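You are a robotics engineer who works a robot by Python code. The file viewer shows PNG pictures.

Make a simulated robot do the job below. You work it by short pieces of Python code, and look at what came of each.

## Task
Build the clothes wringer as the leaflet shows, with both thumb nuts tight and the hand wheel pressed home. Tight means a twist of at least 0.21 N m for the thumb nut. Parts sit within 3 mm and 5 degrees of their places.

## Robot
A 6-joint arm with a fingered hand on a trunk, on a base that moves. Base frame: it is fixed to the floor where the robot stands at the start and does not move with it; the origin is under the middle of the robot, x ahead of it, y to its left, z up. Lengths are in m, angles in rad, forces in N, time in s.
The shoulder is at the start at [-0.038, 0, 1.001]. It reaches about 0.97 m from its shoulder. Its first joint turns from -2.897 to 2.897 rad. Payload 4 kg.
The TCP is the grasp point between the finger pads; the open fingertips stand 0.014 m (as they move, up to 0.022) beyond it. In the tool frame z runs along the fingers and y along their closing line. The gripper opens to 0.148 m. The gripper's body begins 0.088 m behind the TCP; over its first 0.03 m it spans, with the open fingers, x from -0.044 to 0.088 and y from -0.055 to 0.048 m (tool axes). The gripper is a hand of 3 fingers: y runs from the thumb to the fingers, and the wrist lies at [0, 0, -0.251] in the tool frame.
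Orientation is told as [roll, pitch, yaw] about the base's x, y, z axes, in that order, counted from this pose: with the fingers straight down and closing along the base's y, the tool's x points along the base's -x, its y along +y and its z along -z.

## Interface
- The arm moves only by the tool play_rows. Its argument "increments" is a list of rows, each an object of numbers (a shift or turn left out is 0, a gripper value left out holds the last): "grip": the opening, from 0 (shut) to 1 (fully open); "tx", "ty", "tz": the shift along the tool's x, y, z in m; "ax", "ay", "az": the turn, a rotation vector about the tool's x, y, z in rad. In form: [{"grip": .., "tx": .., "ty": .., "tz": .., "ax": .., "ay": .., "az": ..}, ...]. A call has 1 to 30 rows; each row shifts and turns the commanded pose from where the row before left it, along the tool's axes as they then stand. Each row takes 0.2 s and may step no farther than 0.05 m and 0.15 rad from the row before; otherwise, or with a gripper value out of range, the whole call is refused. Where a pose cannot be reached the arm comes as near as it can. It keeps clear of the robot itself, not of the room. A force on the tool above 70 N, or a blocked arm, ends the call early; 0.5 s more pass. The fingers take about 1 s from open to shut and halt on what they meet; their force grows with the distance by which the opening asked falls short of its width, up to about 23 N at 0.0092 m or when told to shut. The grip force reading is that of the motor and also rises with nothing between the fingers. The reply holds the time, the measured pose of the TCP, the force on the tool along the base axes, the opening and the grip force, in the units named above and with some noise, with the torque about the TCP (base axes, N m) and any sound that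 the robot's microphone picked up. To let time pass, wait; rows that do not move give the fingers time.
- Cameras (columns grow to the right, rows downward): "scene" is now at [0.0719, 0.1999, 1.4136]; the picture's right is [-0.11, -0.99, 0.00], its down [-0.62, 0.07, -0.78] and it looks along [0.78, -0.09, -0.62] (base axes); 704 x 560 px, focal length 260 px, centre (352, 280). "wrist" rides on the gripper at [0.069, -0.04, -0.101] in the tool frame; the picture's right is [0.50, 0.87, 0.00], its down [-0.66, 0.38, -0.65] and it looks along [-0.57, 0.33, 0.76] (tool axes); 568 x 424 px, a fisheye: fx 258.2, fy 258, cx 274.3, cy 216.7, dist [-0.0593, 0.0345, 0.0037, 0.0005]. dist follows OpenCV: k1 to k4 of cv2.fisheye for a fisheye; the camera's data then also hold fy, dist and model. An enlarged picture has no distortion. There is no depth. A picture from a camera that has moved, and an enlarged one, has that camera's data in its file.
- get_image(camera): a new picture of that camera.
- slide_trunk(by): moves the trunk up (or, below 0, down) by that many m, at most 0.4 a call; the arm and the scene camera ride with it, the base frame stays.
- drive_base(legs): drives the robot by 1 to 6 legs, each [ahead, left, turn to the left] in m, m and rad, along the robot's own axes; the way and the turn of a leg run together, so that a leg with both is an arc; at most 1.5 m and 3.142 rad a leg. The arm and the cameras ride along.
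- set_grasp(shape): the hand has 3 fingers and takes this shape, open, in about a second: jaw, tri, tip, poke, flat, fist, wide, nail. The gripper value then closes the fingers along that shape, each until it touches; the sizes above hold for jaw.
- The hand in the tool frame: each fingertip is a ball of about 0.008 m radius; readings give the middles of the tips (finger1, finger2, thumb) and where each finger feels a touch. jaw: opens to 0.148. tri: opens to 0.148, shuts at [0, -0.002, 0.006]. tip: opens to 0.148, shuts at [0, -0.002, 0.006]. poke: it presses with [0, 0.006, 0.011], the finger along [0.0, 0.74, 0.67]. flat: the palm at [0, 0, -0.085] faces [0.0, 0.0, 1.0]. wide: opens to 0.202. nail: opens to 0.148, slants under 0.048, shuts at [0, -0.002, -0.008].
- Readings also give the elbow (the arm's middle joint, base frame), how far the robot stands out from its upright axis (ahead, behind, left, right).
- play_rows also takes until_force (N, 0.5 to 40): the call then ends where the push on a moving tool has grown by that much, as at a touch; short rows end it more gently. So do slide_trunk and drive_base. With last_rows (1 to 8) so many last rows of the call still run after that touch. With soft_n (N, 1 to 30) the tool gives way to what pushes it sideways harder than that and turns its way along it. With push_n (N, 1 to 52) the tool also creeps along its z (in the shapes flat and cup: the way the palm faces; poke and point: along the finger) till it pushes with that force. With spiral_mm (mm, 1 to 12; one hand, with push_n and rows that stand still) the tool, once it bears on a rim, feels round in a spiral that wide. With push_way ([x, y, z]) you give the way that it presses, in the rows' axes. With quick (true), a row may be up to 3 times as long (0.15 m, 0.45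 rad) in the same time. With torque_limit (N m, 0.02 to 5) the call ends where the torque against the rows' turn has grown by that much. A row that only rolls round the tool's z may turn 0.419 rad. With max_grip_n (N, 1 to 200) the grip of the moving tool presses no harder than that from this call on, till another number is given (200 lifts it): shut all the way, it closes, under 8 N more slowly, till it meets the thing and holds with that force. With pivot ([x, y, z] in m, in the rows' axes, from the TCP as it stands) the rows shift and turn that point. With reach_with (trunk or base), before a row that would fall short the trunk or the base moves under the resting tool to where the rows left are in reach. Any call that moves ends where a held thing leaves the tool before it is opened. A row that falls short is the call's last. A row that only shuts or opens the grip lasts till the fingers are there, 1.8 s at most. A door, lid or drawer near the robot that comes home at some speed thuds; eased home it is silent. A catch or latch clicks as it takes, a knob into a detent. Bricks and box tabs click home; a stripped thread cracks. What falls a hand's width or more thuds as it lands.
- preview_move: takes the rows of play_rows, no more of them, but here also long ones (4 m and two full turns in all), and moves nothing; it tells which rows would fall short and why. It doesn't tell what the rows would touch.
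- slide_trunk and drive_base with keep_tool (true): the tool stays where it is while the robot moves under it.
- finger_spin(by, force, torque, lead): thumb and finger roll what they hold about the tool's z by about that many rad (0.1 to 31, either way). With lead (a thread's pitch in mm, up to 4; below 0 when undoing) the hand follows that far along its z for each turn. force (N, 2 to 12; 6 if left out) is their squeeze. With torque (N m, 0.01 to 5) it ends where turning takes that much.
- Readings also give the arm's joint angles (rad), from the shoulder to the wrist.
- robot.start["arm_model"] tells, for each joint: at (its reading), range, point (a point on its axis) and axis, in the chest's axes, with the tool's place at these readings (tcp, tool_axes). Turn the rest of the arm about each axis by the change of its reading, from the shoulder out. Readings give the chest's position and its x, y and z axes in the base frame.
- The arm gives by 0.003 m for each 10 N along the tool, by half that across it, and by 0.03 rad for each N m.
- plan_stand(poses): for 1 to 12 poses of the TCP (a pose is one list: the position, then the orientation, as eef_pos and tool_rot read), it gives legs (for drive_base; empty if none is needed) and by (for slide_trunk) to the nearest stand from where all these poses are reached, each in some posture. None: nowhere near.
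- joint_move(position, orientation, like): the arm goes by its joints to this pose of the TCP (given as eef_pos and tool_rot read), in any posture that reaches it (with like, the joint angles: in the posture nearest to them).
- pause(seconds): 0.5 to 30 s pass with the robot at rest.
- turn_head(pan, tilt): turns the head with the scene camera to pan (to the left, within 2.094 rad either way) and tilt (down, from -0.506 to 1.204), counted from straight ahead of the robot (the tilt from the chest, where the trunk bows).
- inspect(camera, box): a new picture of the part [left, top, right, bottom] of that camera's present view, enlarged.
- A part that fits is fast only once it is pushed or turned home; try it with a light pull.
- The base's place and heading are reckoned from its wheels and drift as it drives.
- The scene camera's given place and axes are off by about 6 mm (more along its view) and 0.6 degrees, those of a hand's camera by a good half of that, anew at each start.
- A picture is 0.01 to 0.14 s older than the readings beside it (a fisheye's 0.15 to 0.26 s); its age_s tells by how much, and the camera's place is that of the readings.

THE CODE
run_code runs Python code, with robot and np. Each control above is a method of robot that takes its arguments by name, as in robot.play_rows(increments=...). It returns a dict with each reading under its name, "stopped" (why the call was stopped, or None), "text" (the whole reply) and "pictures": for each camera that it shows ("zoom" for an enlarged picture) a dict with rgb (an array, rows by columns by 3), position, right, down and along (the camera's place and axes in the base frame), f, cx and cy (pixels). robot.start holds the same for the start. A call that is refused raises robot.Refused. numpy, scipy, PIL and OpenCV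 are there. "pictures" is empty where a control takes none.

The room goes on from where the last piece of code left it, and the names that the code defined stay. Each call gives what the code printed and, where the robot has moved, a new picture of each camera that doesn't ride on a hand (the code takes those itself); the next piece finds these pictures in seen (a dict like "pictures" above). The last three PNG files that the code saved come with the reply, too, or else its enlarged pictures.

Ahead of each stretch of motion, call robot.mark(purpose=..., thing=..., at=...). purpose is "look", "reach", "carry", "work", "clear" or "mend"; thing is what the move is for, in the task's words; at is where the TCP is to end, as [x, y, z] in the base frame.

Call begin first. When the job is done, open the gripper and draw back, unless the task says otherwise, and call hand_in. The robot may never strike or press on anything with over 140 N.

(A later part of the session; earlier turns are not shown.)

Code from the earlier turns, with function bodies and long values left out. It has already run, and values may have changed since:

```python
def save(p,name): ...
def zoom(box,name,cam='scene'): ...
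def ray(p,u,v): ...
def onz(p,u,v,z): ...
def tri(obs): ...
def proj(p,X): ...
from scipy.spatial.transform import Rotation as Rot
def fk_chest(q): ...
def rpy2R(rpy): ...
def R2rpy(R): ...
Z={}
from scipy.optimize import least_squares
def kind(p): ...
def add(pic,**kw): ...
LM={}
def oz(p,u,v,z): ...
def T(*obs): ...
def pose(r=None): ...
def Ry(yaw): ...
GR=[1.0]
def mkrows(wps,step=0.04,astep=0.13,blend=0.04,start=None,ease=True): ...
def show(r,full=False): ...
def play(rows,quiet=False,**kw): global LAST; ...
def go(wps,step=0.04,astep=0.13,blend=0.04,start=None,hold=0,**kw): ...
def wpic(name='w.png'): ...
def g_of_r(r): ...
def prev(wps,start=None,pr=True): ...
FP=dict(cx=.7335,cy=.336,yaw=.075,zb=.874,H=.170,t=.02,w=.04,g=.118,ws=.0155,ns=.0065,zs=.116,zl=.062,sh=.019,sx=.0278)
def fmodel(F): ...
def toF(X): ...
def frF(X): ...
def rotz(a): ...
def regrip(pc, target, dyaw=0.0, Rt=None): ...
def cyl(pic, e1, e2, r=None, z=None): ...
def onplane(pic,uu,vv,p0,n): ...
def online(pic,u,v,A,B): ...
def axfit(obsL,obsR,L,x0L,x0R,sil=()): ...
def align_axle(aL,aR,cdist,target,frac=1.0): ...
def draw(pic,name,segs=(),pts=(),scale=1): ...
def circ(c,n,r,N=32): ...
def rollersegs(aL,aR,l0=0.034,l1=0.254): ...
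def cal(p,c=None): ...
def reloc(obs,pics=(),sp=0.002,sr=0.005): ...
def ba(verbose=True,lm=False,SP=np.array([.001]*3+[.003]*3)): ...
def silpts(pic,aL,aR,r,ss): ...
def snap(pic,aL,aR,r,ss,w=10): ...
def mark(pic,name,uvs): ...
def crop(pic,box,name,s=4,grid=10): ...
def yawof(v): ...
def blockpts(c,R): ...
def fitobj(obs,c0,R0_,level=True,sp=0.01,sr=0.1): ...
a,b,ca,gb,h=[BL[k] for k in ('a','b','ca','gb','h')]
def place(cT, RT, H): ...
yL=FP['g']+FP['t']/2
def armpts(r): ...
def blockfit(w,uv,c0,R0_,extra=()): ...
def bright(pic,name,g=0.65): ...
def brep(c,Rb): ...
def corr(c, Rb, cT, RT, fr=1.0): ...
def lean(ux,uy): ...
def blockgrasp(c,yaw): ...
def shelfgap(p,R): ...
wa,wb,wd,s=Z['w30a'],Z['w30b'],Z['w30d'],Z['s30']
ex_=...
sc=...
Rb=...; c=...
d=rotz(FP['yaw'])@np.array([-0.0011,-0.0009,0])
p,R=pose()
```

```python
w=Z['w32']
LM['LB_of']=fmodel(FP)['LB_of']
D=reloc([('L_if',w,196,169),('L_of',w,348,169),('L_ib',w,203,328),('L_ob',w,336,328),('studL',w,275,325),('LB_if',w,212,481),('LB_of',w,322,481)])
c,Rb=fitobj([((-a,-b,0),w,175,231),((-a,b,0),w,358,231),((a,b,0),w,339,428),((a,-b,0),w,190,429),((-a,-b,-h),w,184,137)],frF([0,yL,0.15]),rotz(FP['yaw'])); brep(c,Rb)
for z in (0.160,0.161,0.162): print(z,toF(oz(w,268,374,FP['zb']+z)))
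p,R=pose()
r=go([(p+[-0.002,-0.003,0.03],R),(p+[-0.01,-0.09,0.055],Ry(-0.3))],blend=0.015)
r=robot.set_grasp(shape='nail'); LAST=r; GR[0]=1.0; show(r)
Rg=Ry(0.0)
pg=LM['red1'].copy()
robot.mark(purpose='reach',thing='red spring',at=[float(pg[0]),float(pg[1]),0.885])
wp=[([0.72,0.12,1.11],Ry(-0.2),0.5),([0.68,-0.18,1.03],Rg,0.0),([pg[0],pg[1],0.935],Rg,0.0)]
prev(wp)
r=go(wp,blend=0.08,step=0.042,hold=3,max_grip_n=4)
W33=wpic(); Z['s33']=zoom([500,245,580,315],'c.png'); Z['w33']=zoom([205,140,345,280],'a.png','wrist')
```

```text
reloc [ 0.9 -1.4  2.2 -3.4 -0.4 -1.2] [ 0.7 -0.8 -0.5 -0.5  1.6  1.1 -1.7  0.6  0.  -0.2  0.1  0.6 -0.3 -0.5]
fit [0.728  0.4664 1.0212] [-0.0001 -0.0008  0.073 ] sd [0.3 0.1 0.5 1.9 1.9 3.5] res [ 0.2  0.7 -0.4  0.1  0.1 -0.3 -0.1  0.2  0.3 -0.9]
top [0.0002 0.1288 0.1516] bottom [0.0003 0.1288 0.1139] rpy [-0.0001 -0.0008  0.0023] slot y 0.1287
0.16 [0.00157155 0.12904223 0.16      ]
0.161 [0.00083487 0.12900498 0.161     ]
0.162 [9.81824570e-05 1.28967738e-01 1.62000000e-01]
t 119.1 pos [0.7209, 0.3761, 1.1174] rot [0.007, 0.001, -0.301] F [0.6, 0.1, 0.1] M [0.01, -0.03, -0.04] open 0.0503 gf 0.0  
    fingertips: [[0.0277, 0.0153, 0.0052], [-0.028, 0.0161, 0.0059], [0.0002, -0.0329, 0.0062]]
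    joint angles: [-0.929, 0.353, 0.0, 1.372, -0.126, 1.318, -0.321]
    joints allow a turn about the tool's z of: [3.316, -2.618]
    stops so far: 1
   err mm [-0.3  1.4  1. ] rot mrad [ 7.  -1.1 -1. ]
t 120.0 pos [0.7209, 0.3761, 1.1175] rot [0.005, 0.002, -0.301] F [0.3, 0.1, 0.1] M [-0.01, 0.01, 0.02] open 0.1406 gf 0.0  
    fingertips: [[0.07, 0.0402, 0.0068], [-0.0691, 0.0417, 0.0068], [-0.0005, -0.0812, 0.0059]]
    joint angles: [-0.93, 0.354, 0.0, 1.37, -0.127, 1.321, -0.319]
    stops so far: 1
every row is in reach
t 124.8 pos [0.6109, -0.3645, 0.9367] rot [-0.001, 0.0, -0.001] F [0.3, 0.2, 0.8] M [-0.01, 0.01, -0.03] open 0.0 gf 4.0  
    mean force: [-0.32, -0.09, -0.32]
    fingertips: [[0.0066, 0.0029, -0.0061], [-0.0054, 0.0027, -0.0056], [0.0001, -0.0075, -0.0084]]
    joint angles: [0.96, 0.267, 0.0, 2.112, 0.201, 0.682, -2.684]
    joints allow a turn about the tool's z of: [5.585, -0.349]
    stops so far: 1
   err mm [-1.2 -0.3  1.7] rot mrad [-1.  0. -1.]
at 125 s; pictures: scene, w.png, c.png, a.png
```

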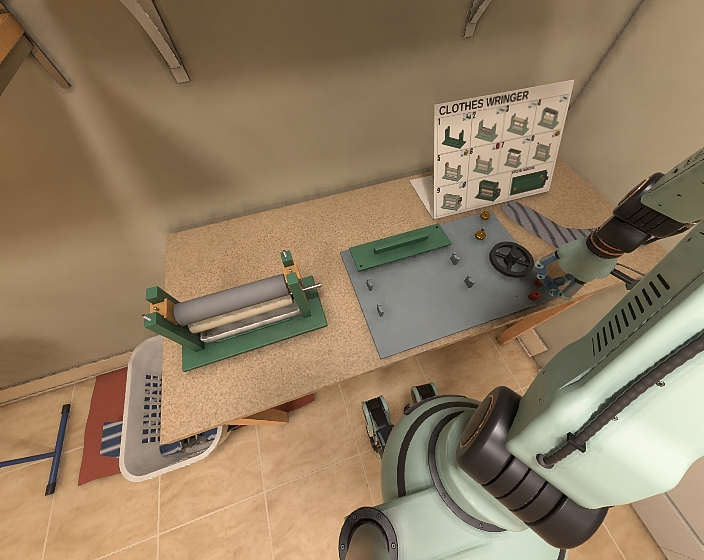

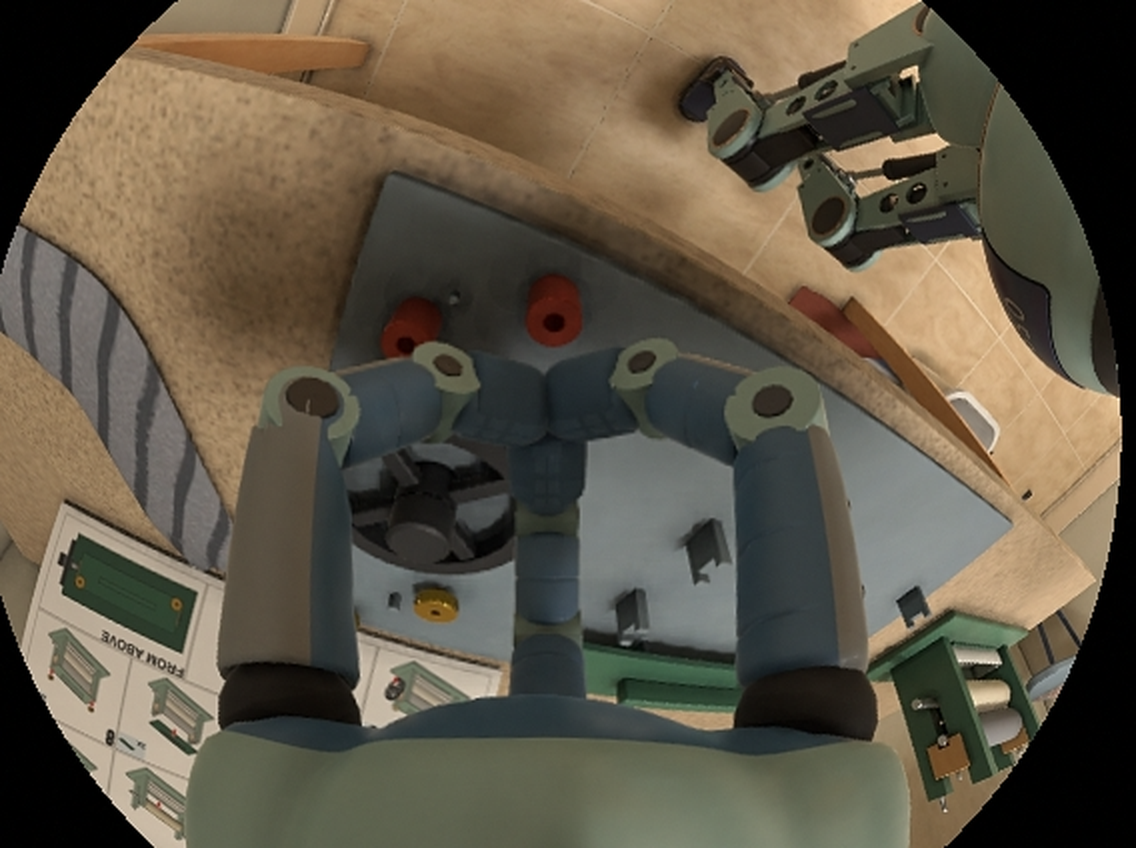

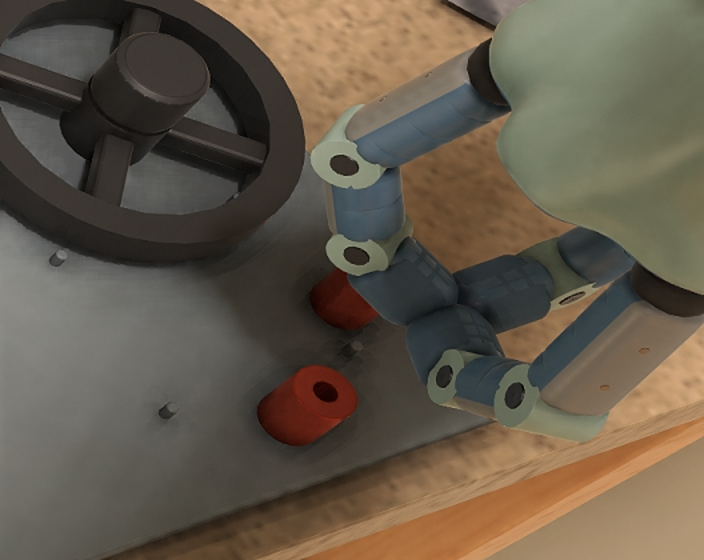

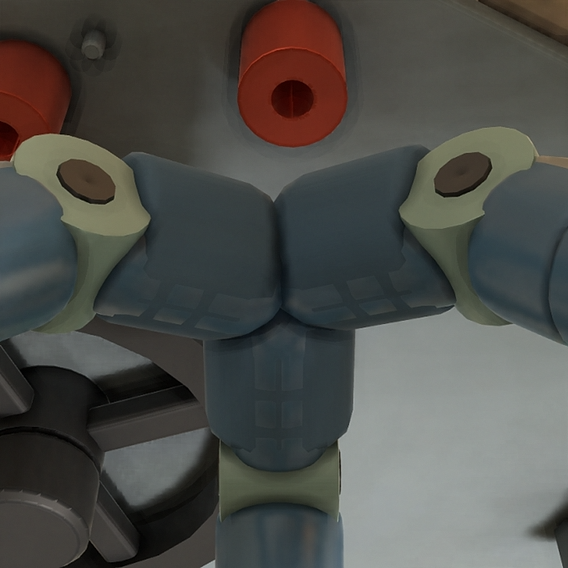

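```python
from scipy.ndimage import map_coordinates
def snapcirc(pic,c,n,r,w=8,angs=None,N=36,thr=6):
    q=cal(pic); im=pic['rgb'].astype(float); n=np.array(n,float)/np.linalg.norm(n)
    a_=q['position']-c; a_-=n*(a_@n); a_/=np.linalg.norm(a_); b_=np.cross(n,a_); out=[]   # angle 0 faces the camera
    for t in (np.linspace(0,2*np.pi,N,endpoint=False) if angs is None else np.radians(angs)):
        X=c+r*(np.cos(t)*a_+np.sin(t)*b_); uv=proj(q,X)[0]; tt=proj(q,X+1e-4*(-np.sin(t)*a_+np.cos(t)*b_))[0]-uv; tt/=np.linalg.norm(tt); nn=np.array([-tt[1],tt[0]])
        k=np.arange(-w,w+.01,.25); G=uv+k[:,None,None]*nn+np.arange(-1,2)[None,:,None]*tt
        pr=np.stack([map_coordinates(im[...,ch],[G[...,1],G[...,0]],order=1,mode='nearest').mean(1) for ch in range(3)],1)
        g=np.linalg.norm(pr[6:]-pr[:-6],axis=1); i=g.argmax()
        if g[i]>thr: out.append(tuple(uv+k[i+3]*nn))
    return out
def circres(pic,pts,c,n,r):
    q=cal(pic); res=[]
    for u,v in pts:
        o,d=ray(q,u,v); X=o+d*((c-o)@n)/(d@n); res.append(np.linalg.norm(X-c)-r)
    return np.array(res)
def fitcirc(pic,pts,c,n,r,fix='z'):
    n=np.array(n,float)
    if fix=='z': s=least_squares(lambda x:circres(pic,pts,np.array([x[0],x[1],c[2]]),n,x[2])/2e-4,[c[0],c[1],r],x_scale=.001,loss='soft_l1'); return np.array([s.x[0],s.x[1],c[2]]),s.x[2]
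    s=least_squares(lambda x:circres(pic,pts,x,n,r)/2e-4,c,x_scale=.001,loss='soft_l1'); return s.x,r
Z['w33']=w=zoom([235,115,320,200],'a.png','wrist')
Z['s33']=s=zoom([520,280,555,308],'c.png')
bright(w,'a.png'); bright(s,'c.png')
print(proj(cal(w),LM['red1']),proj(cal(s),LM['red1']))
```

```text
[[267.29186921 309.48473611]] [[338.2387982 277.9673961]]
at 125 s; pictures: a.png, c.png
```

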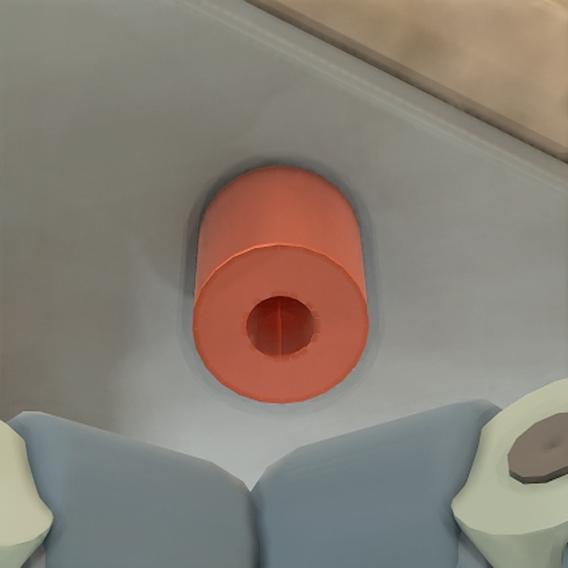

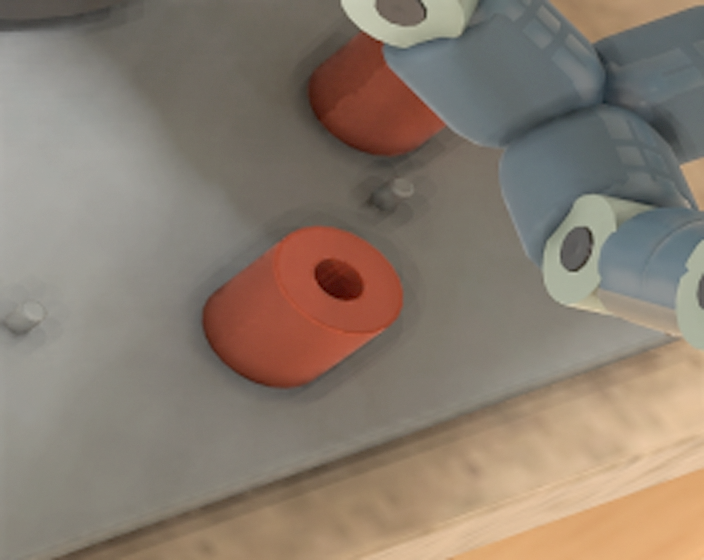

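```python
up=np.array([0,0,1.])
c0=oz(s,339,279,0.8852); pts=snapcirc(s,c0,up,0.009,w=10,angs=range(100,261,15)); print('scene',fitcirc(s,pts,c0,up,0.009))
c0=oz(w,281,326,0.8852); pts=snapcirc(w,c0,up,0.009,w=8); cw,rw=fitcirc(w,pts,c0,up,0.009); print('wrist',cw,rw)
pts2=snapcirc(w,c0,up,0.0034,w=5); print('bore',fitcirc(w,pts2,c0,up,0.0034)); mark(w,'a.png',pts+pts2)
print('r=.009',fitcirc(w,pts,c0,up,0.009,'r'))
ptsb=snapcirc(w,cw-[0,0,0.0206],up,0.009,w=8,angs=range(-60,61,15)); print('bottom',fitcirc(w,ptsb,cw-[0,0,0.0206],up,rw,'r'))
r=play([{'grip':0.20}],max_grip_n=5); r=play([{}])
Z['s34']=zoom([520,250,580,305],'c.png'); bright(Z['s34'],'c.png'); Z['w34']=zoom([205,130,345,270],'b.png','wrist'); bright(Z['w34'],'b.png')
```

```text
scene (array([ 0.61187402, -0.36403719,  0.8852    ]), np.float64(0.00947661505465289))
wrist [ 0.61318884 -0.36194769  0.8852    ] 0.009445687441307294
bore (array([ 0.61313241, -0.36201897,  0.8852    ]), np.float64(0.003625029442643067))
r=.009 (array([ 0.60983447, -0.36393468,  0.89237441]), 0.009)
bottom (array([ 0.61384893, -0.36155298,  0.86331414]), np.float64(0.009445687441307294))
t 126.0 pos [0.611, -0.3645, 0.9367] rot [-0.001, 0.001, -0.001] F [-0.2, 0.1, 0.5] M [-0.01, 0.0, 0.01] open 0.0283 gf 0.1  
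    mean force: [0.23, -0.11, -0.11]
    fingertips: [[0.0204, 0.0111, -0.0073], [-0.0184, 0.011, -0.0077], [-0.0001, -0.0238, -0.0084]]
    joint angles: [0.96, 0.267, 0.0, 2.112, 0.201, 0.682, -2.683]
    joints allow a turn about the tool's z of: [5.585, -0.349]
    stops so far: 1
t 126.3 pos [0.611, -0.3645, 0.9367] rot [-0.001, 0.001, -0.001] F [0.2, 0.3, 0.2] M [0.0, -0.03, -0.03] open 0.0283 gf 0.0  
    mean force: [0.13, 0.03, -0.75]
    fingertips: [[0.0204, 0.0111, -0.0073], [-0.0184, 0.011, -0.0077], [-0.0001, -0.0238, -0.0084]]
    joint angles: [0.96, 0.267, 0.0, 2.112, 0.201, 0.682, -2.683]
    joints allow a turn about the tool's z of: [5.585, -0.349]
    stops so far: 1
at 126 s; pictures: scene, a.png, c.png, b.png
```

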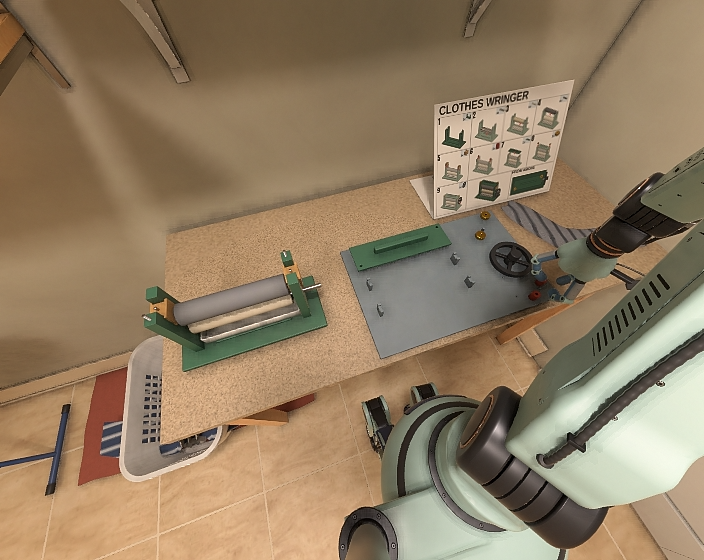

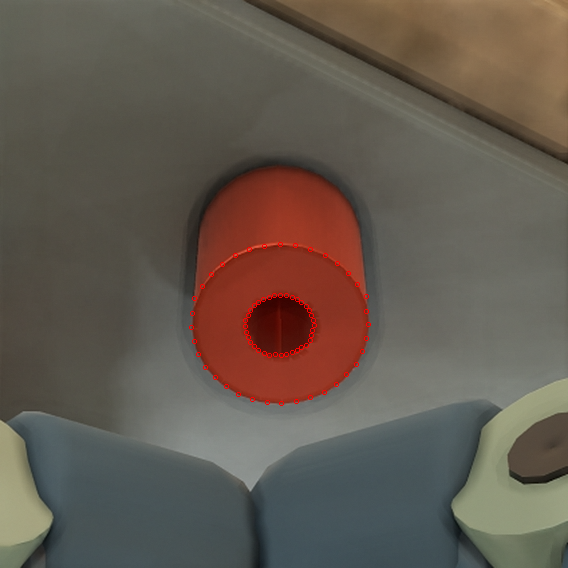

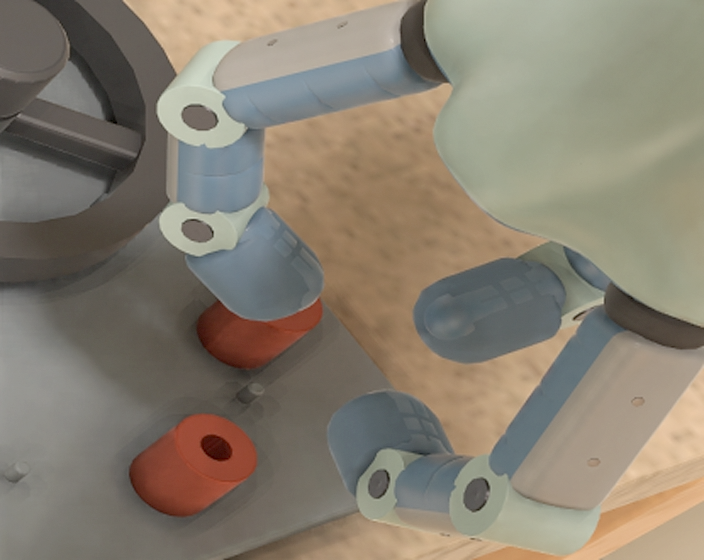

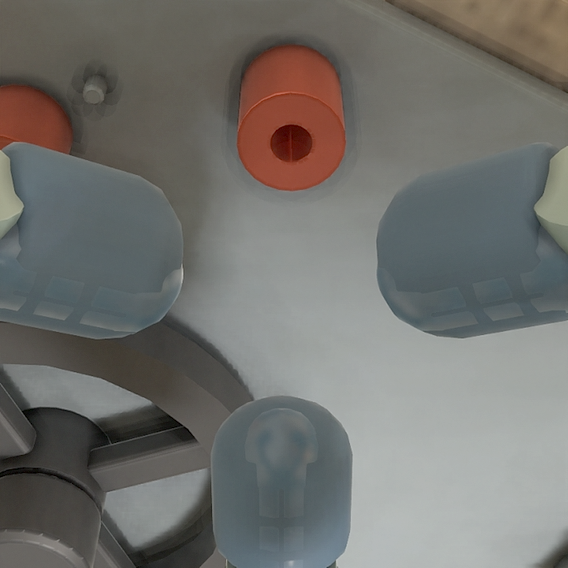

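```python
pg=np.array([0.6132,-0.3618,0.8828])
r=go([(pg+[0,0,0.02],Rg),(pg,Rg)],step=0.016,blend=0,hold=2)
Z['w35']=zoom([215,150,335,270],'b.png','wrist'); bright(Z['w35'],'b.png'); Z['s35']=zoom([510,265,570,320],'c.png'); bright(Z['s35'],'c.png')
```

```text
t 127.8 pos [0.6118, -0.3617, 0.8826] rot [-0.001, 0.001, -0.001] F [0.7, 0.4, -0.3] M [-0.01, 0.03, 0.03] open 0.0283 gf 0.1  
    mean force: [-0.09, -0.2, 0.38]
    fingertips: [[0.0204, 0.0111, -0.0073], [-0.0184, 0.011, -0.0077], [-0.0001, -0.0238, -0.0084]]
    joint angles: [0.935, 0.38, 0.0, 2.145, 0.243, 0.538, -2.712]
    joints allow a turn about the tool's z of: [5.76, -0.175]
    stops so far: 1
   err mm [-1.4  0.1 -0.2] rot mrad [-1.  1. -1.]
at 128 s; pictures: scene, b.png, c.png
```

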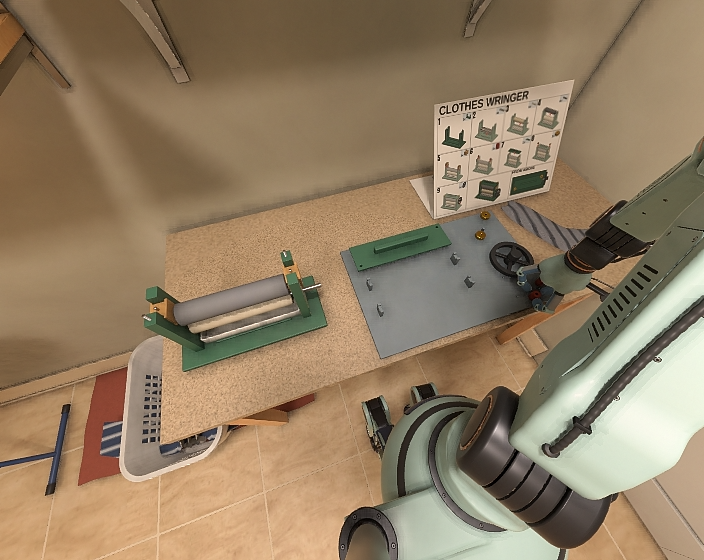

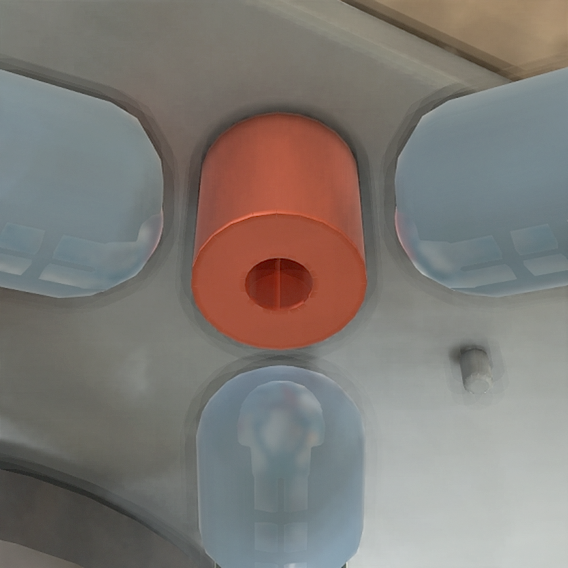

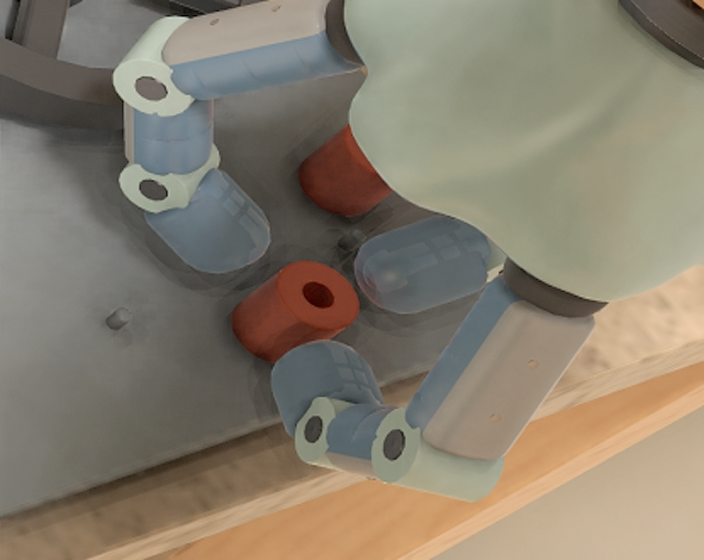

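```python
w=Z['w35']; c0=oz(w,279,285,0.8852); pts=snapcirc(w,c0,up,0.00945,w=12); cs,_=fitcirc(w,pts,c0,up,0.00945,'r'); p,R=pose(); print(cs,R.T@(cs-p))
def tipsw(r=None):
    r=r or LAST; p,R=pose(r); return [p+R@np.array(t) for t in r['fingertips']]
def sph(pic,X,r): 
    o=cal(pic)['position']; return circ(X,X-o,r)
def drawtips(pic,name,dz=0.0,rr=0.0095,extra=()):
    pic2=dict(pic); pic2['rgb']=(255*(pic['rgb']/255.)**0.65).astype(np.uint8)
    draw(pic2,name,[sph(pic,t+[0,0,dz],rr) for t in tipsw()]+list(extra))
drawtips(w,'a.png',0,extra=[circ(cs,up,.00945)]); drawtips(Z['s35'],'b.png',0)
```

```text
[ 0.61174172 -0.36224454  0.886262  ] [ 6.13985854e-05 -5.48258285e-04 -3.66139269e-03]
at 128 s; pictures: a.png, b.png
```

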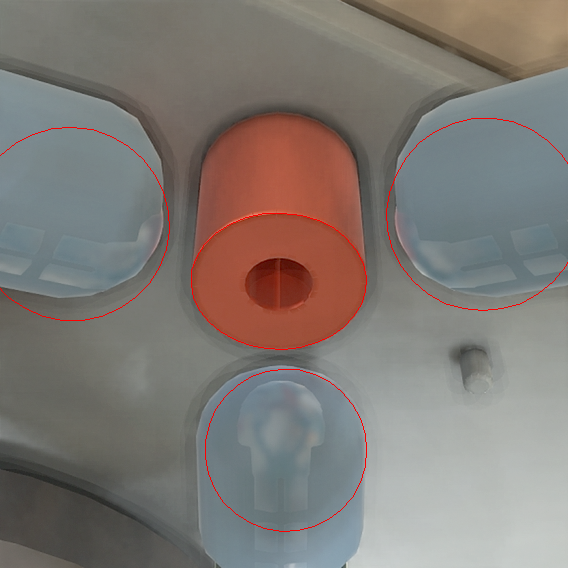

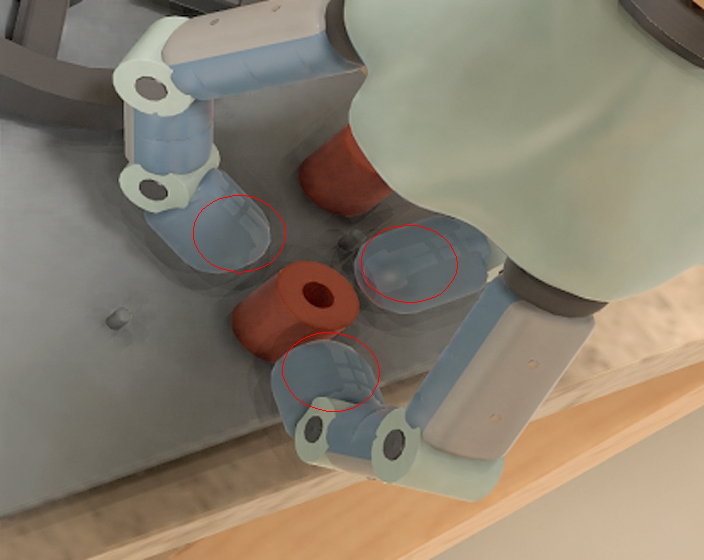

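```python
p,R=pose()
r=go([(p+[0,0,0.003],R)])
r=play([{'grip':0.0}],max_grip_n=5); r=play([{},{}])
Z['w36']=zoom([215,150,335,270],'b.png','wrist'); bright(Z['w36'],'b.png'); Z['s36']=zoom([510,265,570,320],'c.png'); bright(Z['s36'],'c.png')
```

```text
t 128.3 pos [0.6127, -0.362, 0.8849] rot [-0.001, 0.0, -0.001] F [0.9, 0.0, -1.1] M [0.02, 0.02, 0.0] open 0.0283 gf 0.2  
    fingertips: [[0.0204, 0.0111, -0.0073], [-0.0184, 0.011, -0.0077], [-0.0001, -0.0238, -0.0084]]
    joint angles: [0.935, 0.372, 0.0, 2.145, 0.241, 0.545, -2.71]
    joints allow a turn about the tool's z of: [5.76, -0.175]
    stops so far: 1
   err mm [ 0.9 -0.3 -0.7] rot mrad [-0. -1. -0.]
t 129.7 pos [0.6128, -0.3619, 0.8851] rot [-0.001, 0.001, -0.001] F [1.0, 0.9, 0.7] M [0.0, 0.01, -0.01] open 0.0139 gf 5.3  
    mean force: [0.08, 0.14, 0.73]
    fingertips: [[0.0128, 0.0072, -0.0077], [-0.0122, 0.0049, -0.0085], [0.0003, -0.0146, -0.0097]]
    touch: [[0.0085, 0.0061, -0.0021], [-0.0061, 0.0062, -0.0022], [0.0006, -0.0089, -0.0018]]
    joint angles: [0.935, 0.372, 0.0, 2.145, 0.239, 0.545, -2.71]
    joints allow a turn about the tool's z of: [5.76, -0.175]
    stops so far: 1
t 130.2 pos [0.6128, -0.3621, 0.8849] rot [-0.001, 0.001, -0.001] F [-0.9, 0.2, 0.3] M [0.01, 0.0, -0.03] open 0.0143 gf 5.1  
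    mean force: [-0.06, 0.2, 0.2]
    fingertips: [[0.0128, 0.0072, -0.0077], [-0.0122, 0.0049, -0.0085], [0.0003, -0.0146, -0.0097]]
    touch: [[0.0077, 0.0069, -0.0022], [-0.0064, 0.0061, -0.0024], [0.001, -0.0106, -0.0017]]
    joint angles: [0.935, 0.372, 0.0, 2.145, 0.239, 0.545, -2.71]
    joints allow a turn about the tool's z of: [5.76, -0.175]
    stops so far: 1
at 130 s; pictures: scene, b.png, c.png
```

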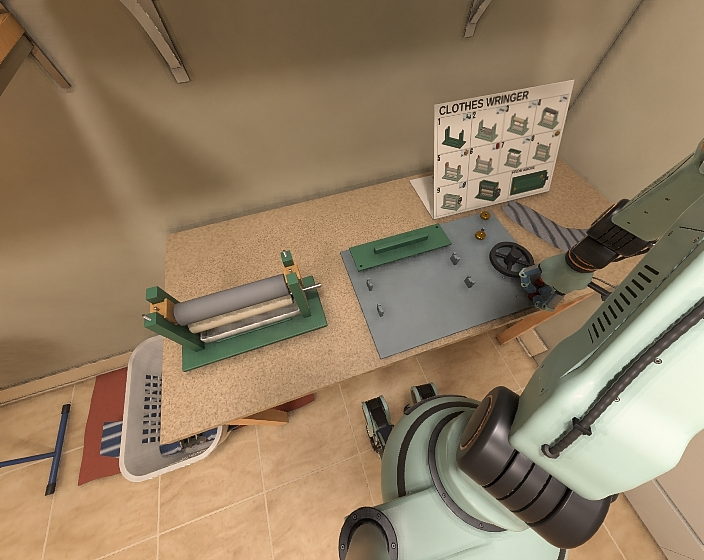

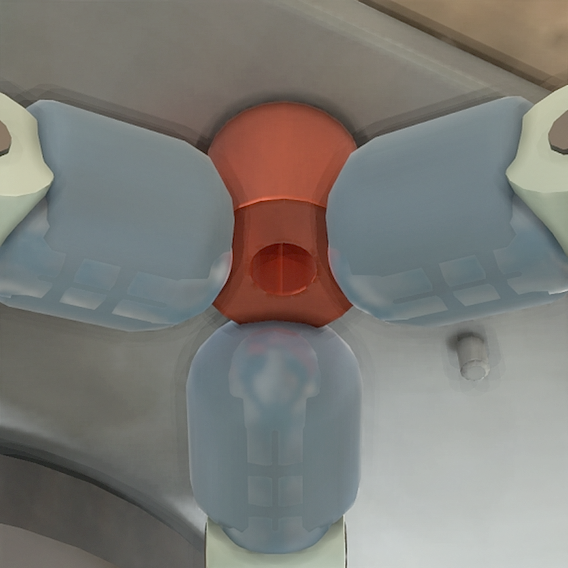

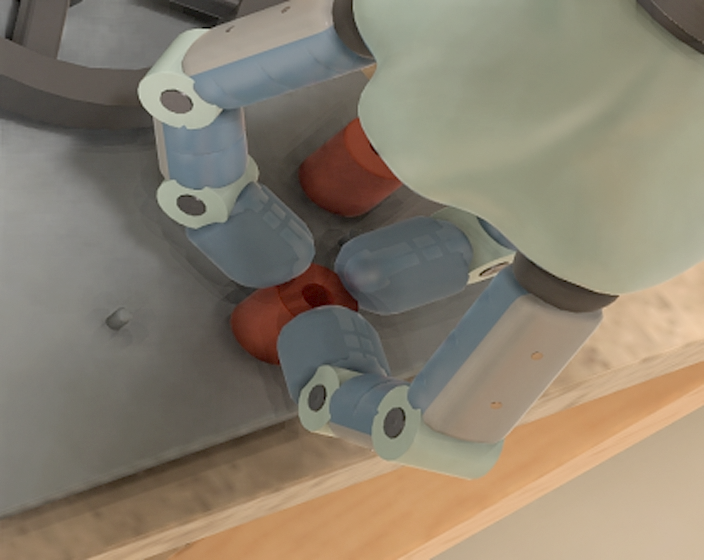

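```python
robot.mark(purpose='carry',thing='red spring',at=frF([0,-yL,0.178]).tolist())
p,R=pose()
r=go([(p+[0,0,0.024],R)],step=0.008,hold=2)
Z['w37']=zoom([215,150,335,270],'b.png','wrist'); bright(Z['w37'],'b.png'); Z['s37']=zoom([510,260,570,315],'c.png'); bright(Z['s37'],'c.png')
```

```text
t 131.8 pos [0.6108, -0.3621, 0.9096] rot [-0.001, 0.001, -0.001] F [-0.8, -0.2, 0.5] M [0.0, 0.01, -0.01] open 0.0144 gf 3.5  
    mean force: [-0.45, 0.05, 0.27]
    fingertips: [[0.0128, 0.0072, -0.0077], [-0.0113, 0.0068, -0.0078], [0.0003, -0.0146, -0.0097]]
    touch: [[0.0083, 0.0055, -0.0019], [-0.0055, 0.0056, -0.0025], [0.0005, -0.0097, -0.0012]]
    joint angles: [0.946, 0.321, 0.0, 2.133, 0.218, 0.607, -2.695]
    joints allow a turn about the tool's z of: [5.585, -0.175]
    stops so far: 1
   err mm [-2.   0.   0.7] rot mrad [0. 0. 0.]
at 132 s; pictures: scene, b.png, c.png
```

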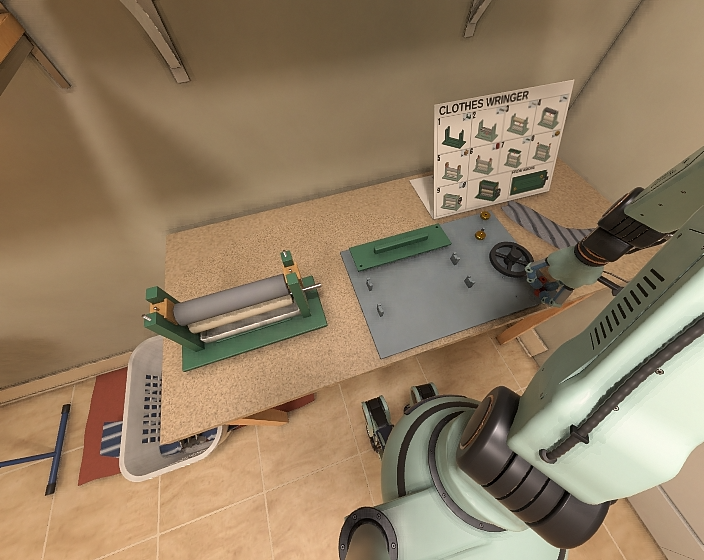

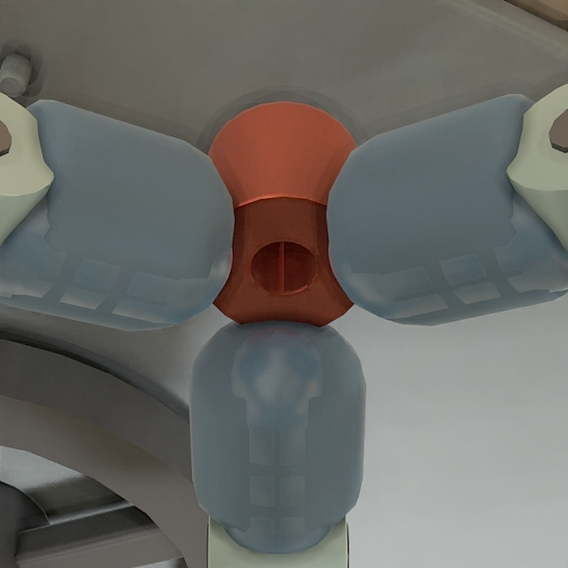

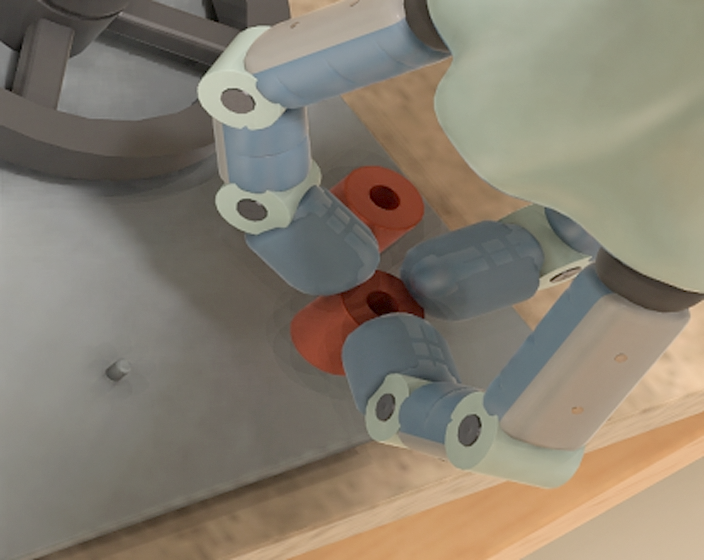

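```python
Rt=Ry(FP['yaw']+0.17)
pt=frF([0,-yL,0.199])
wp=[([0.64,-0.30,0.97],Ry(0.0)),([0.72,-0.02,1.08],Ry(0.1)),(pt+[0,-0.012,0.032],Rt),(pt,Rt)]
prev(wp)
rows,end=mkrows(wp[:-1],0.036,0.13,0.07)
rows2,_=mkrows(wp[-1:],0.012,0.13,0,start=end[:2],ease=False)
r=play(rows+rows2+[{},{},{}])
W38=wpic(None); Z['w38']=zoom([208,85,338,235],'a.png','wrist'); bright(Z['w38'],'a.png'); Z['s38']=zoom([258,222,328,292],'c.png'); bright(Z['s38'],'c.png')
```

```text
every row is in reach
t 136.9 pos [0.7479, 0.2082, 1.0684] rot [0.001, -0.005, 0.235] F [-0.5, 0.5, 0.2] M [-0.04, 0.0, -0.02] open 0.0135 gf 5.0  
    mean force: [0.27, 0.0, -0.07]
    fingertips: [[0.0127, 0.0071, -0.0082], [-0.0113, 0.0068, -0.0078], [0.0, -0.0153, -0.008]]
    touch: [[0.0064, 0.0061, -0.0017], [-0.0061, 0.0061, -0.0011], [0.0007, -0.01, -0.0005]]
    joint angles: [-0.623, 0.122, 0.0, 1.815, -0.106, 1.073, -1.141]
    joints allow a turn about the tool's z of: [4.014, -1.745]
    stops so far: 1
at 137 s; pictures: scene, a.png, c.png
```

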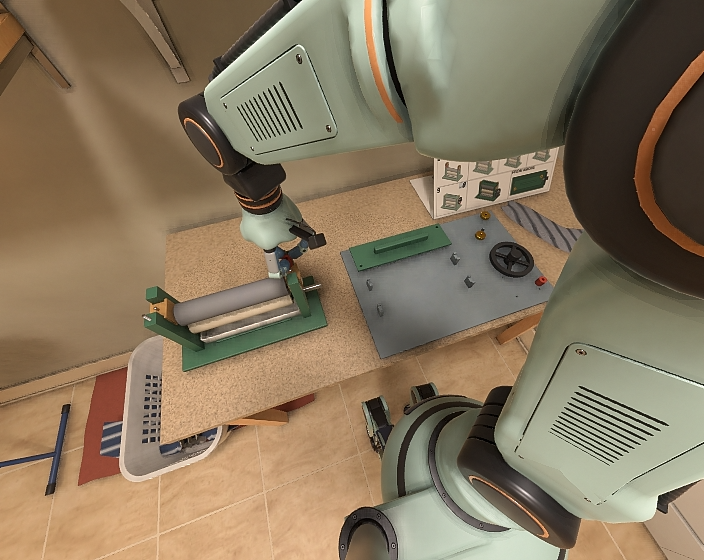

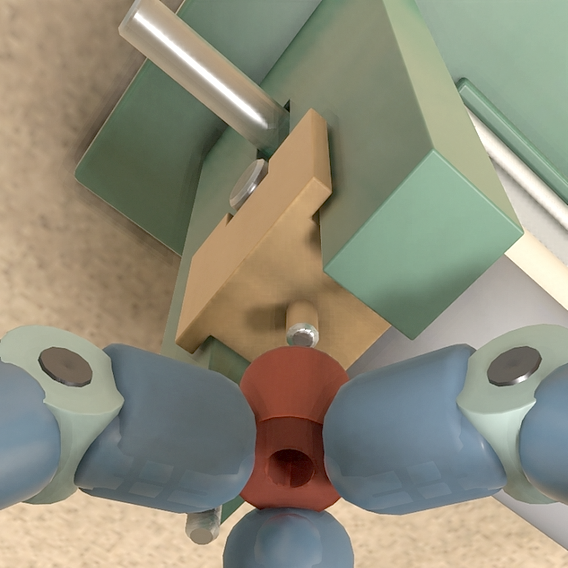

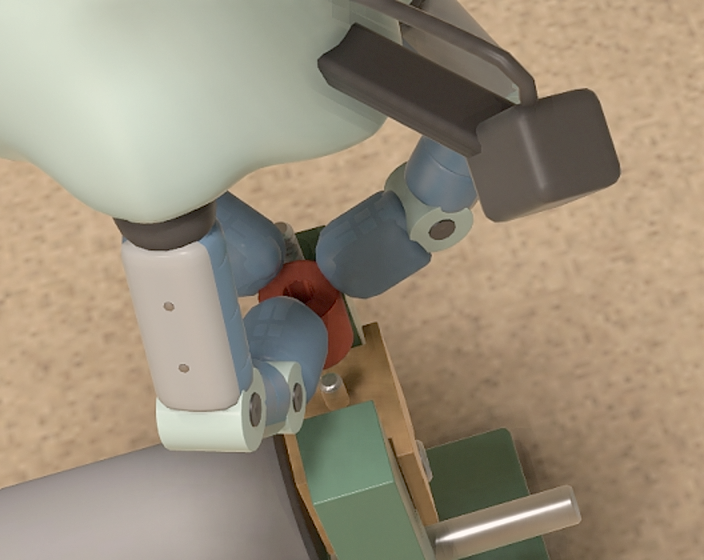

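```python
w=Z['w38']; s=Z['s38']
Z['w38b']=wb=zoom([240,160,310,230],'a.png','wrist'); bright(wb,'a.png',0.55)
Z['s38b']=sb=zoom([276,248,304,278],'b.png'); bright(sb,'b.png',0.55)
D=reloc([('R_of',w,434,148),('R_if',w,524,233),('R_ib',w,412,341),('R_ob',w,323,270),('studR',w,202,534),('RsbF',w,289,99) if False else (frF([-FP['ns'],-FP['g']-FP['t'],FP['zl']]),w,289,99)],[wb])
reloc([('R_ob',s,375,400),('R_of',s,392,482),('R_if',s,313,503),('R_ib',s,296,421)],[sb],sp=0.001,sr=0.003)
print([toF(oz(w,302,337,FP['zb']+z)).round(4) for z in (0.161,0.162)],[toF(oz(s,331,382,FP['zb']+z)).round(4) for z in (0.161,0.162)],toF(T((w,302,337),(s,331,382))[0]))
```

```text
reloc [-1.  -1.2  0.9  0.2  4.7  0.4] [-0.3  0.5  0.4 -0.7 -0.1 -0.6 -0.2  0.6 -0.1  0.   0.5  0.1]
reloc [ 0.4  0.  -0.3  0.8 -0.4 -3.9] [-2.1 -0.6  2.7 -1.   1.2  1.1 -1.8  0.5]
[array([ 0.0003, -0.1292,  0.161 ]), array([-1.000e-04, -1.296e-01,  1.620e-01])] [array([ 0.0002, -0.129 ,  0.161 ]), array([-0.0005, -0.129 ,  0.162 ])] [ 0.00062948 -0.12892047  0.16034174]
at 137 s; pictures: a.png, b.png
```

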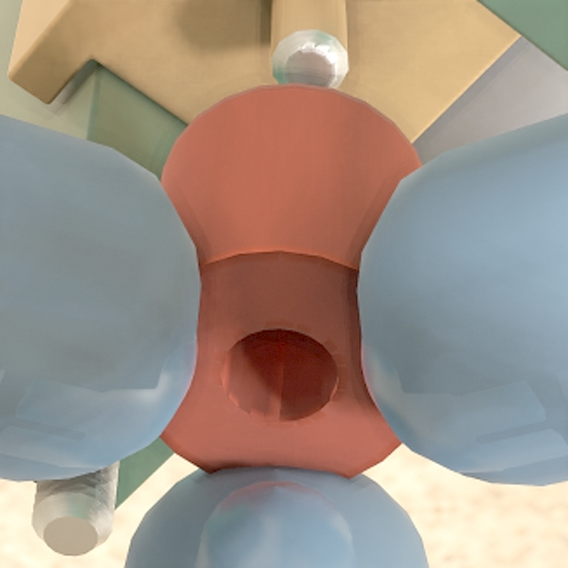

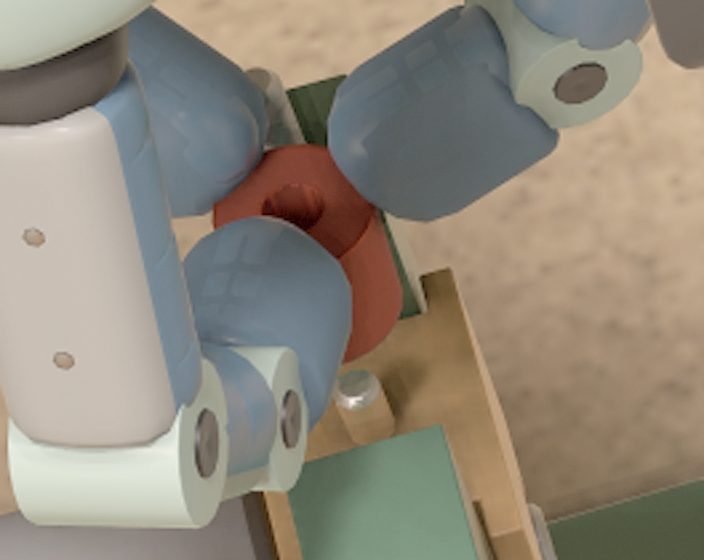

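```python
def fitcyl(items,c0,n0=np.array([0,0,1.]),sn=0.15,pts3=()):
    # items: (pic,pts,depth below the top,radius)
    def P(x): n=n0+np.array([x[3],x[4],0]) if abs(n0[2])>.7 else n0+np.array([x[3],0,x[4]]); return x[:3],n/np.linalg.norm(n)
    def f(x):
        c,n=P(x); return np.concatenate([circres(pic,pts,c-n*d_,n,r_)/(1.5e-4 if kind(pic)=='wrist' else 3e-4) for pic,pts,d_,r_ in items]+[(proj(cal(pic),c-n*d_)[0]-[u,v])/2 for pic,u,v,d_ in pts3]+[x[3:]/sn])
    s=least_squares(f,np.r_[c0,0,0],x_scale=.001,loss='soft_l1'); c,n=P(s.x); sd=np.sqrt(np.diag(np.linalg.inv(s.jac.T@s.jac))); print('cyl sd',(sd*1000).round(1),'rms',np.sqrt((s.fun**2).mean()).round(2)); return c,n
HS=0.0208
itw=[(wb,[(163,172),(187,125),(230,96),(290,84),(340,91),(380,111),(410,140),(422,167)],HS,.00945),(wb,[(205,264),(240,254),(280,251),(320,256),(355,268),(165,441),(185,459),(208,472),(352,477),(378,461),(400,443)],0,.00945),(wb,[(222,372),(240,339),(280,328),(320,342),(339,378),(320,410),(280,420),(240,406)],0,.0036)]
its=[(sb,[(214,220),(280,148),(310,145),(355,245),(340,258)],0,.00945),(sb,[(402,300),(395,328),(375,350),(348,360)],HS,.00945)]
p,R=pose()
for it in (itw,itw+its):
    c,n=fitcyl(it,p); print(toF(c).round(4),toF(c-n*HS).round(4),n.round(3))
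```

```text
cyl sd [0.2 0.2 0.3 5.5 5.9] rms 0.49
[ 0.0028 -0.1298  0.1972] [ 0.0027 -0.1287  0.1764] [ 0.006 -0.054  0.999]
cyl sd [0.2 0.2 0.3 5.4 5.7] rms 0.62
[ 0.0029 -0.1297  0.1971] [ 0.0028 -0.1286  0.1763] [ 0.006 -0.053  0.999]
at 137 s; pictures: none, as the robot has not moved
```

```python
PINR=np.array([0.0003,-0.1291,0.161])
def corrcyl(cb,n,target,nT=np.array([0,0,1.]),fr=1.0):
    p,R=pose(); dR=Rot.from_rotvec(np.cross(n,nT)*fr).as_matrix(); return np.array(target)+dR@(p-cb),dR@R
pt,Rt=corrcyl(c-n*HS,n,frF(PINR+[0,0,0.002]),fr=0.7)
p,R=pose(); HSP=(R.T@(c-p),R.T@n)
r=go([([pt[0],pt[1],p[2]-0.005],Rt),(pt,Rt)],step=0.005,blend=0,hold=3)
Z['w39']=w=zoom([208,95,338,245],'a.png','wrist'); bright(w,'a.png'); Z['w39b']=wb=zoom([240,160,310,230],'b.png','wrist'); bright(wb,'b.png',0.55); Z['s39']=s=zoom([268,240,318,290],'c.png'); bright(s,'c.png')
```

```text
t 138.4 pos [0.7449, 0.2093, 1.0556] rot [-0.034, -0.001, 0.244] F [0.1, -0.1, 0.1] M [0.01, 0.03, 0.03] open 0.0135 gf 5.2  
    mean force: [0.32, 0.13, 0.04]
    fingertips: [[0.0131, 0.0068, -0.0086], [-0.0113, 0.0068, -0.0078], [0.0, -0.0153, -0.008]]
    touch: [[0.0074, 0.0056, -0.0021], [-0.0063, 0.0065, -0.0016], [0.0014, -0.0104, -0.0017]]
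    joint angles: [-0.641, 0.145, 0.0, 1.829, -0.14, 1.061, -1.114]
    joints allow a turn about the tool's z of: [4.014, -1.92]
    stops so far: 1
   err mm [-0.4  0.9  0.5] rot mrad [ 2.4 -0.1  8.9]
at 138 s; pictures: scene, a.png, b.png, c.png
```

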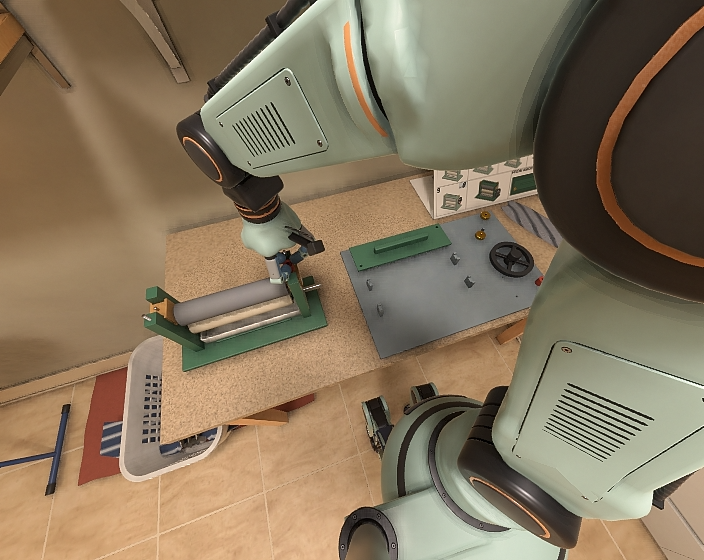

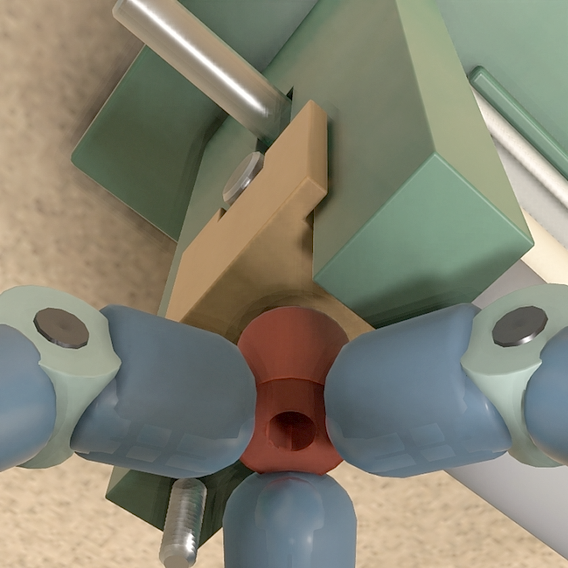

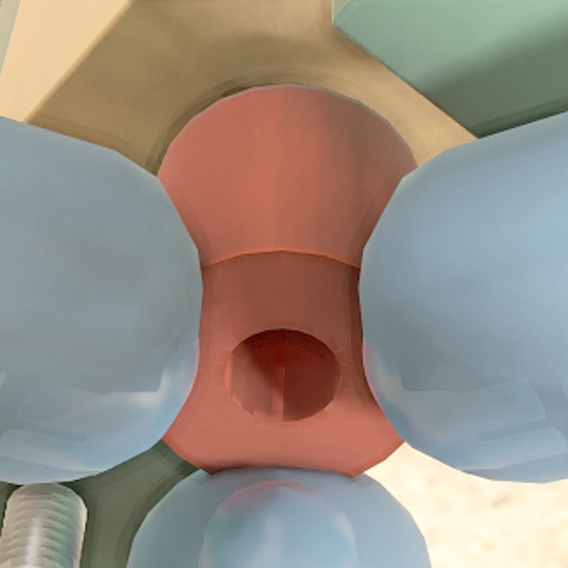

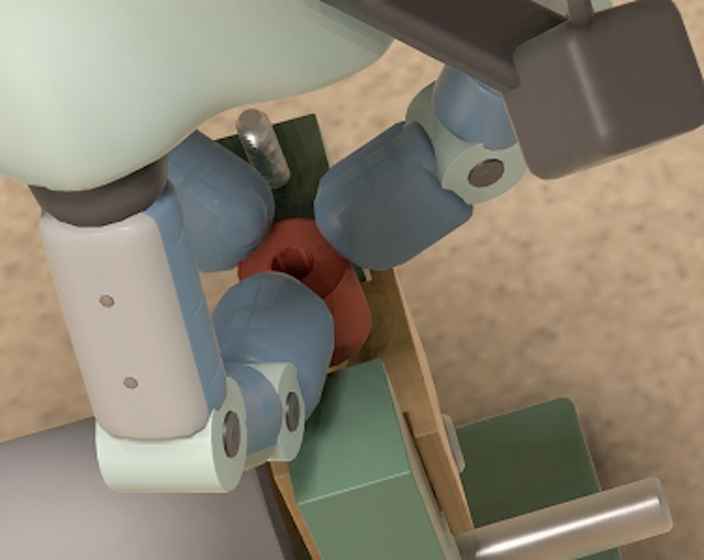

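```python
LM['RsbFo']=frF([-FP['ns'],-FP['g']-FP['t'],FP['zl']])
D=reloc([('R_of',w,436,151),('R_if',w,534,243),('R_ob',w,312,279),('RB_ob',w,105,497),('studR',w,176,565),('RsbFo',w,293,88)],[wb])
itw=[(wb,[(159,174),(183,127),(226,98),(287,85),(337,92),(377,112),(405,140),(418,167)],HS,.00945),(wb,[(207,264),(242,254),(282,251),(322,256),(357,267),(167,441),(187,459),(210,472),(354,477),(380,461),(402,443)],0,.00945),(wb,[(224,372),(242,339),(282,328),(322,342),(341,378),(322,410),(282,420),(242,406)],0,.0036)]
p,R=pose(); c,n=fitcyl(itw,p); print(toF(c).round(4),toF(c-n*HS).round(4),n.round(3),PINR)
```

```text
reloc [-1.1 -1.   2.1  3.8  2.6 -0.2] [-1.2 -0.1  1.   0.1  0.4  1.  -0.7  2.2  0.2 -2.8  0.3 -0.5]
cyl sd [0.2 0.2 0.4 5.5 6.3] rms 0.53
[ 0.0006 -0.1284  0.1829] [ 0.0009 -0.1283  0.1621] [-0.01  -0.007  1.   ] [ 0.0003 -0.1291  0.161 ]
at 138 s; pictures: none, as the robot has not moved
```

```python
p,R=pose()
d=rotz(FP['yaw'])@np.array([-0.0005,-0.0007,0])
r=go([(p+d+[0,0,-0.0005],R),(p+d+[0,0,-0.008],R)],step=0.002,blend=0,until_force=2.5,hold=2)
Z['w40']=w=zoom([208,95,338,245],'a.png','wrist'); bright(w,'a.png'); Z['w40b']=wb=zoom([240,160,310,230],'b.png','wrist'); bright(wb,'b.png',0.55); Z['s40']=s=zoom([268,240,318,290],'c.png'); bright(s,'c.png')
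```

```text
t 140.0 pos [0.7443, 0.2088, 1.0518] rot [-0.034, -0.001, 0.244] F [0.5, -0.2, 0.1] M [-0.04, -0.04, 0.02] open 0.0135 gf 5.2 STOP stopped in row 5: the force on the tool changed by as much as was asked; the commanded pose now lies on the row's line, as far along as the tool got
    fingertips: [[0.0131, 0.0068, -0.0086], [-0.0113, 0.0068, -0.0078], [0.0001, -0.0131, -0.0077]]
    touch: [[0.0086, 0.0057, -0.0016], [-0.0059, 0.0061, -0.0021], [0.0001, -0.0089, -0.0006]]
    joint angles: [-0.639, 0.147, 0.0, 1.838, -0.141, 1.051, -1.114]
    joints allow a turn about the tool's z of: [4.014, -1.92]
    stops so far: 1
    stopped in row 5: the force on the tool changed by as much as was asked; the commanded pose now lies on the row's line, as far along as the tool got
   err mm [-0.2  0.2  4.2] rot mrad [0. 0. 0.]
at 140 s; pictures: scene, a.png, b.png, c.png
```

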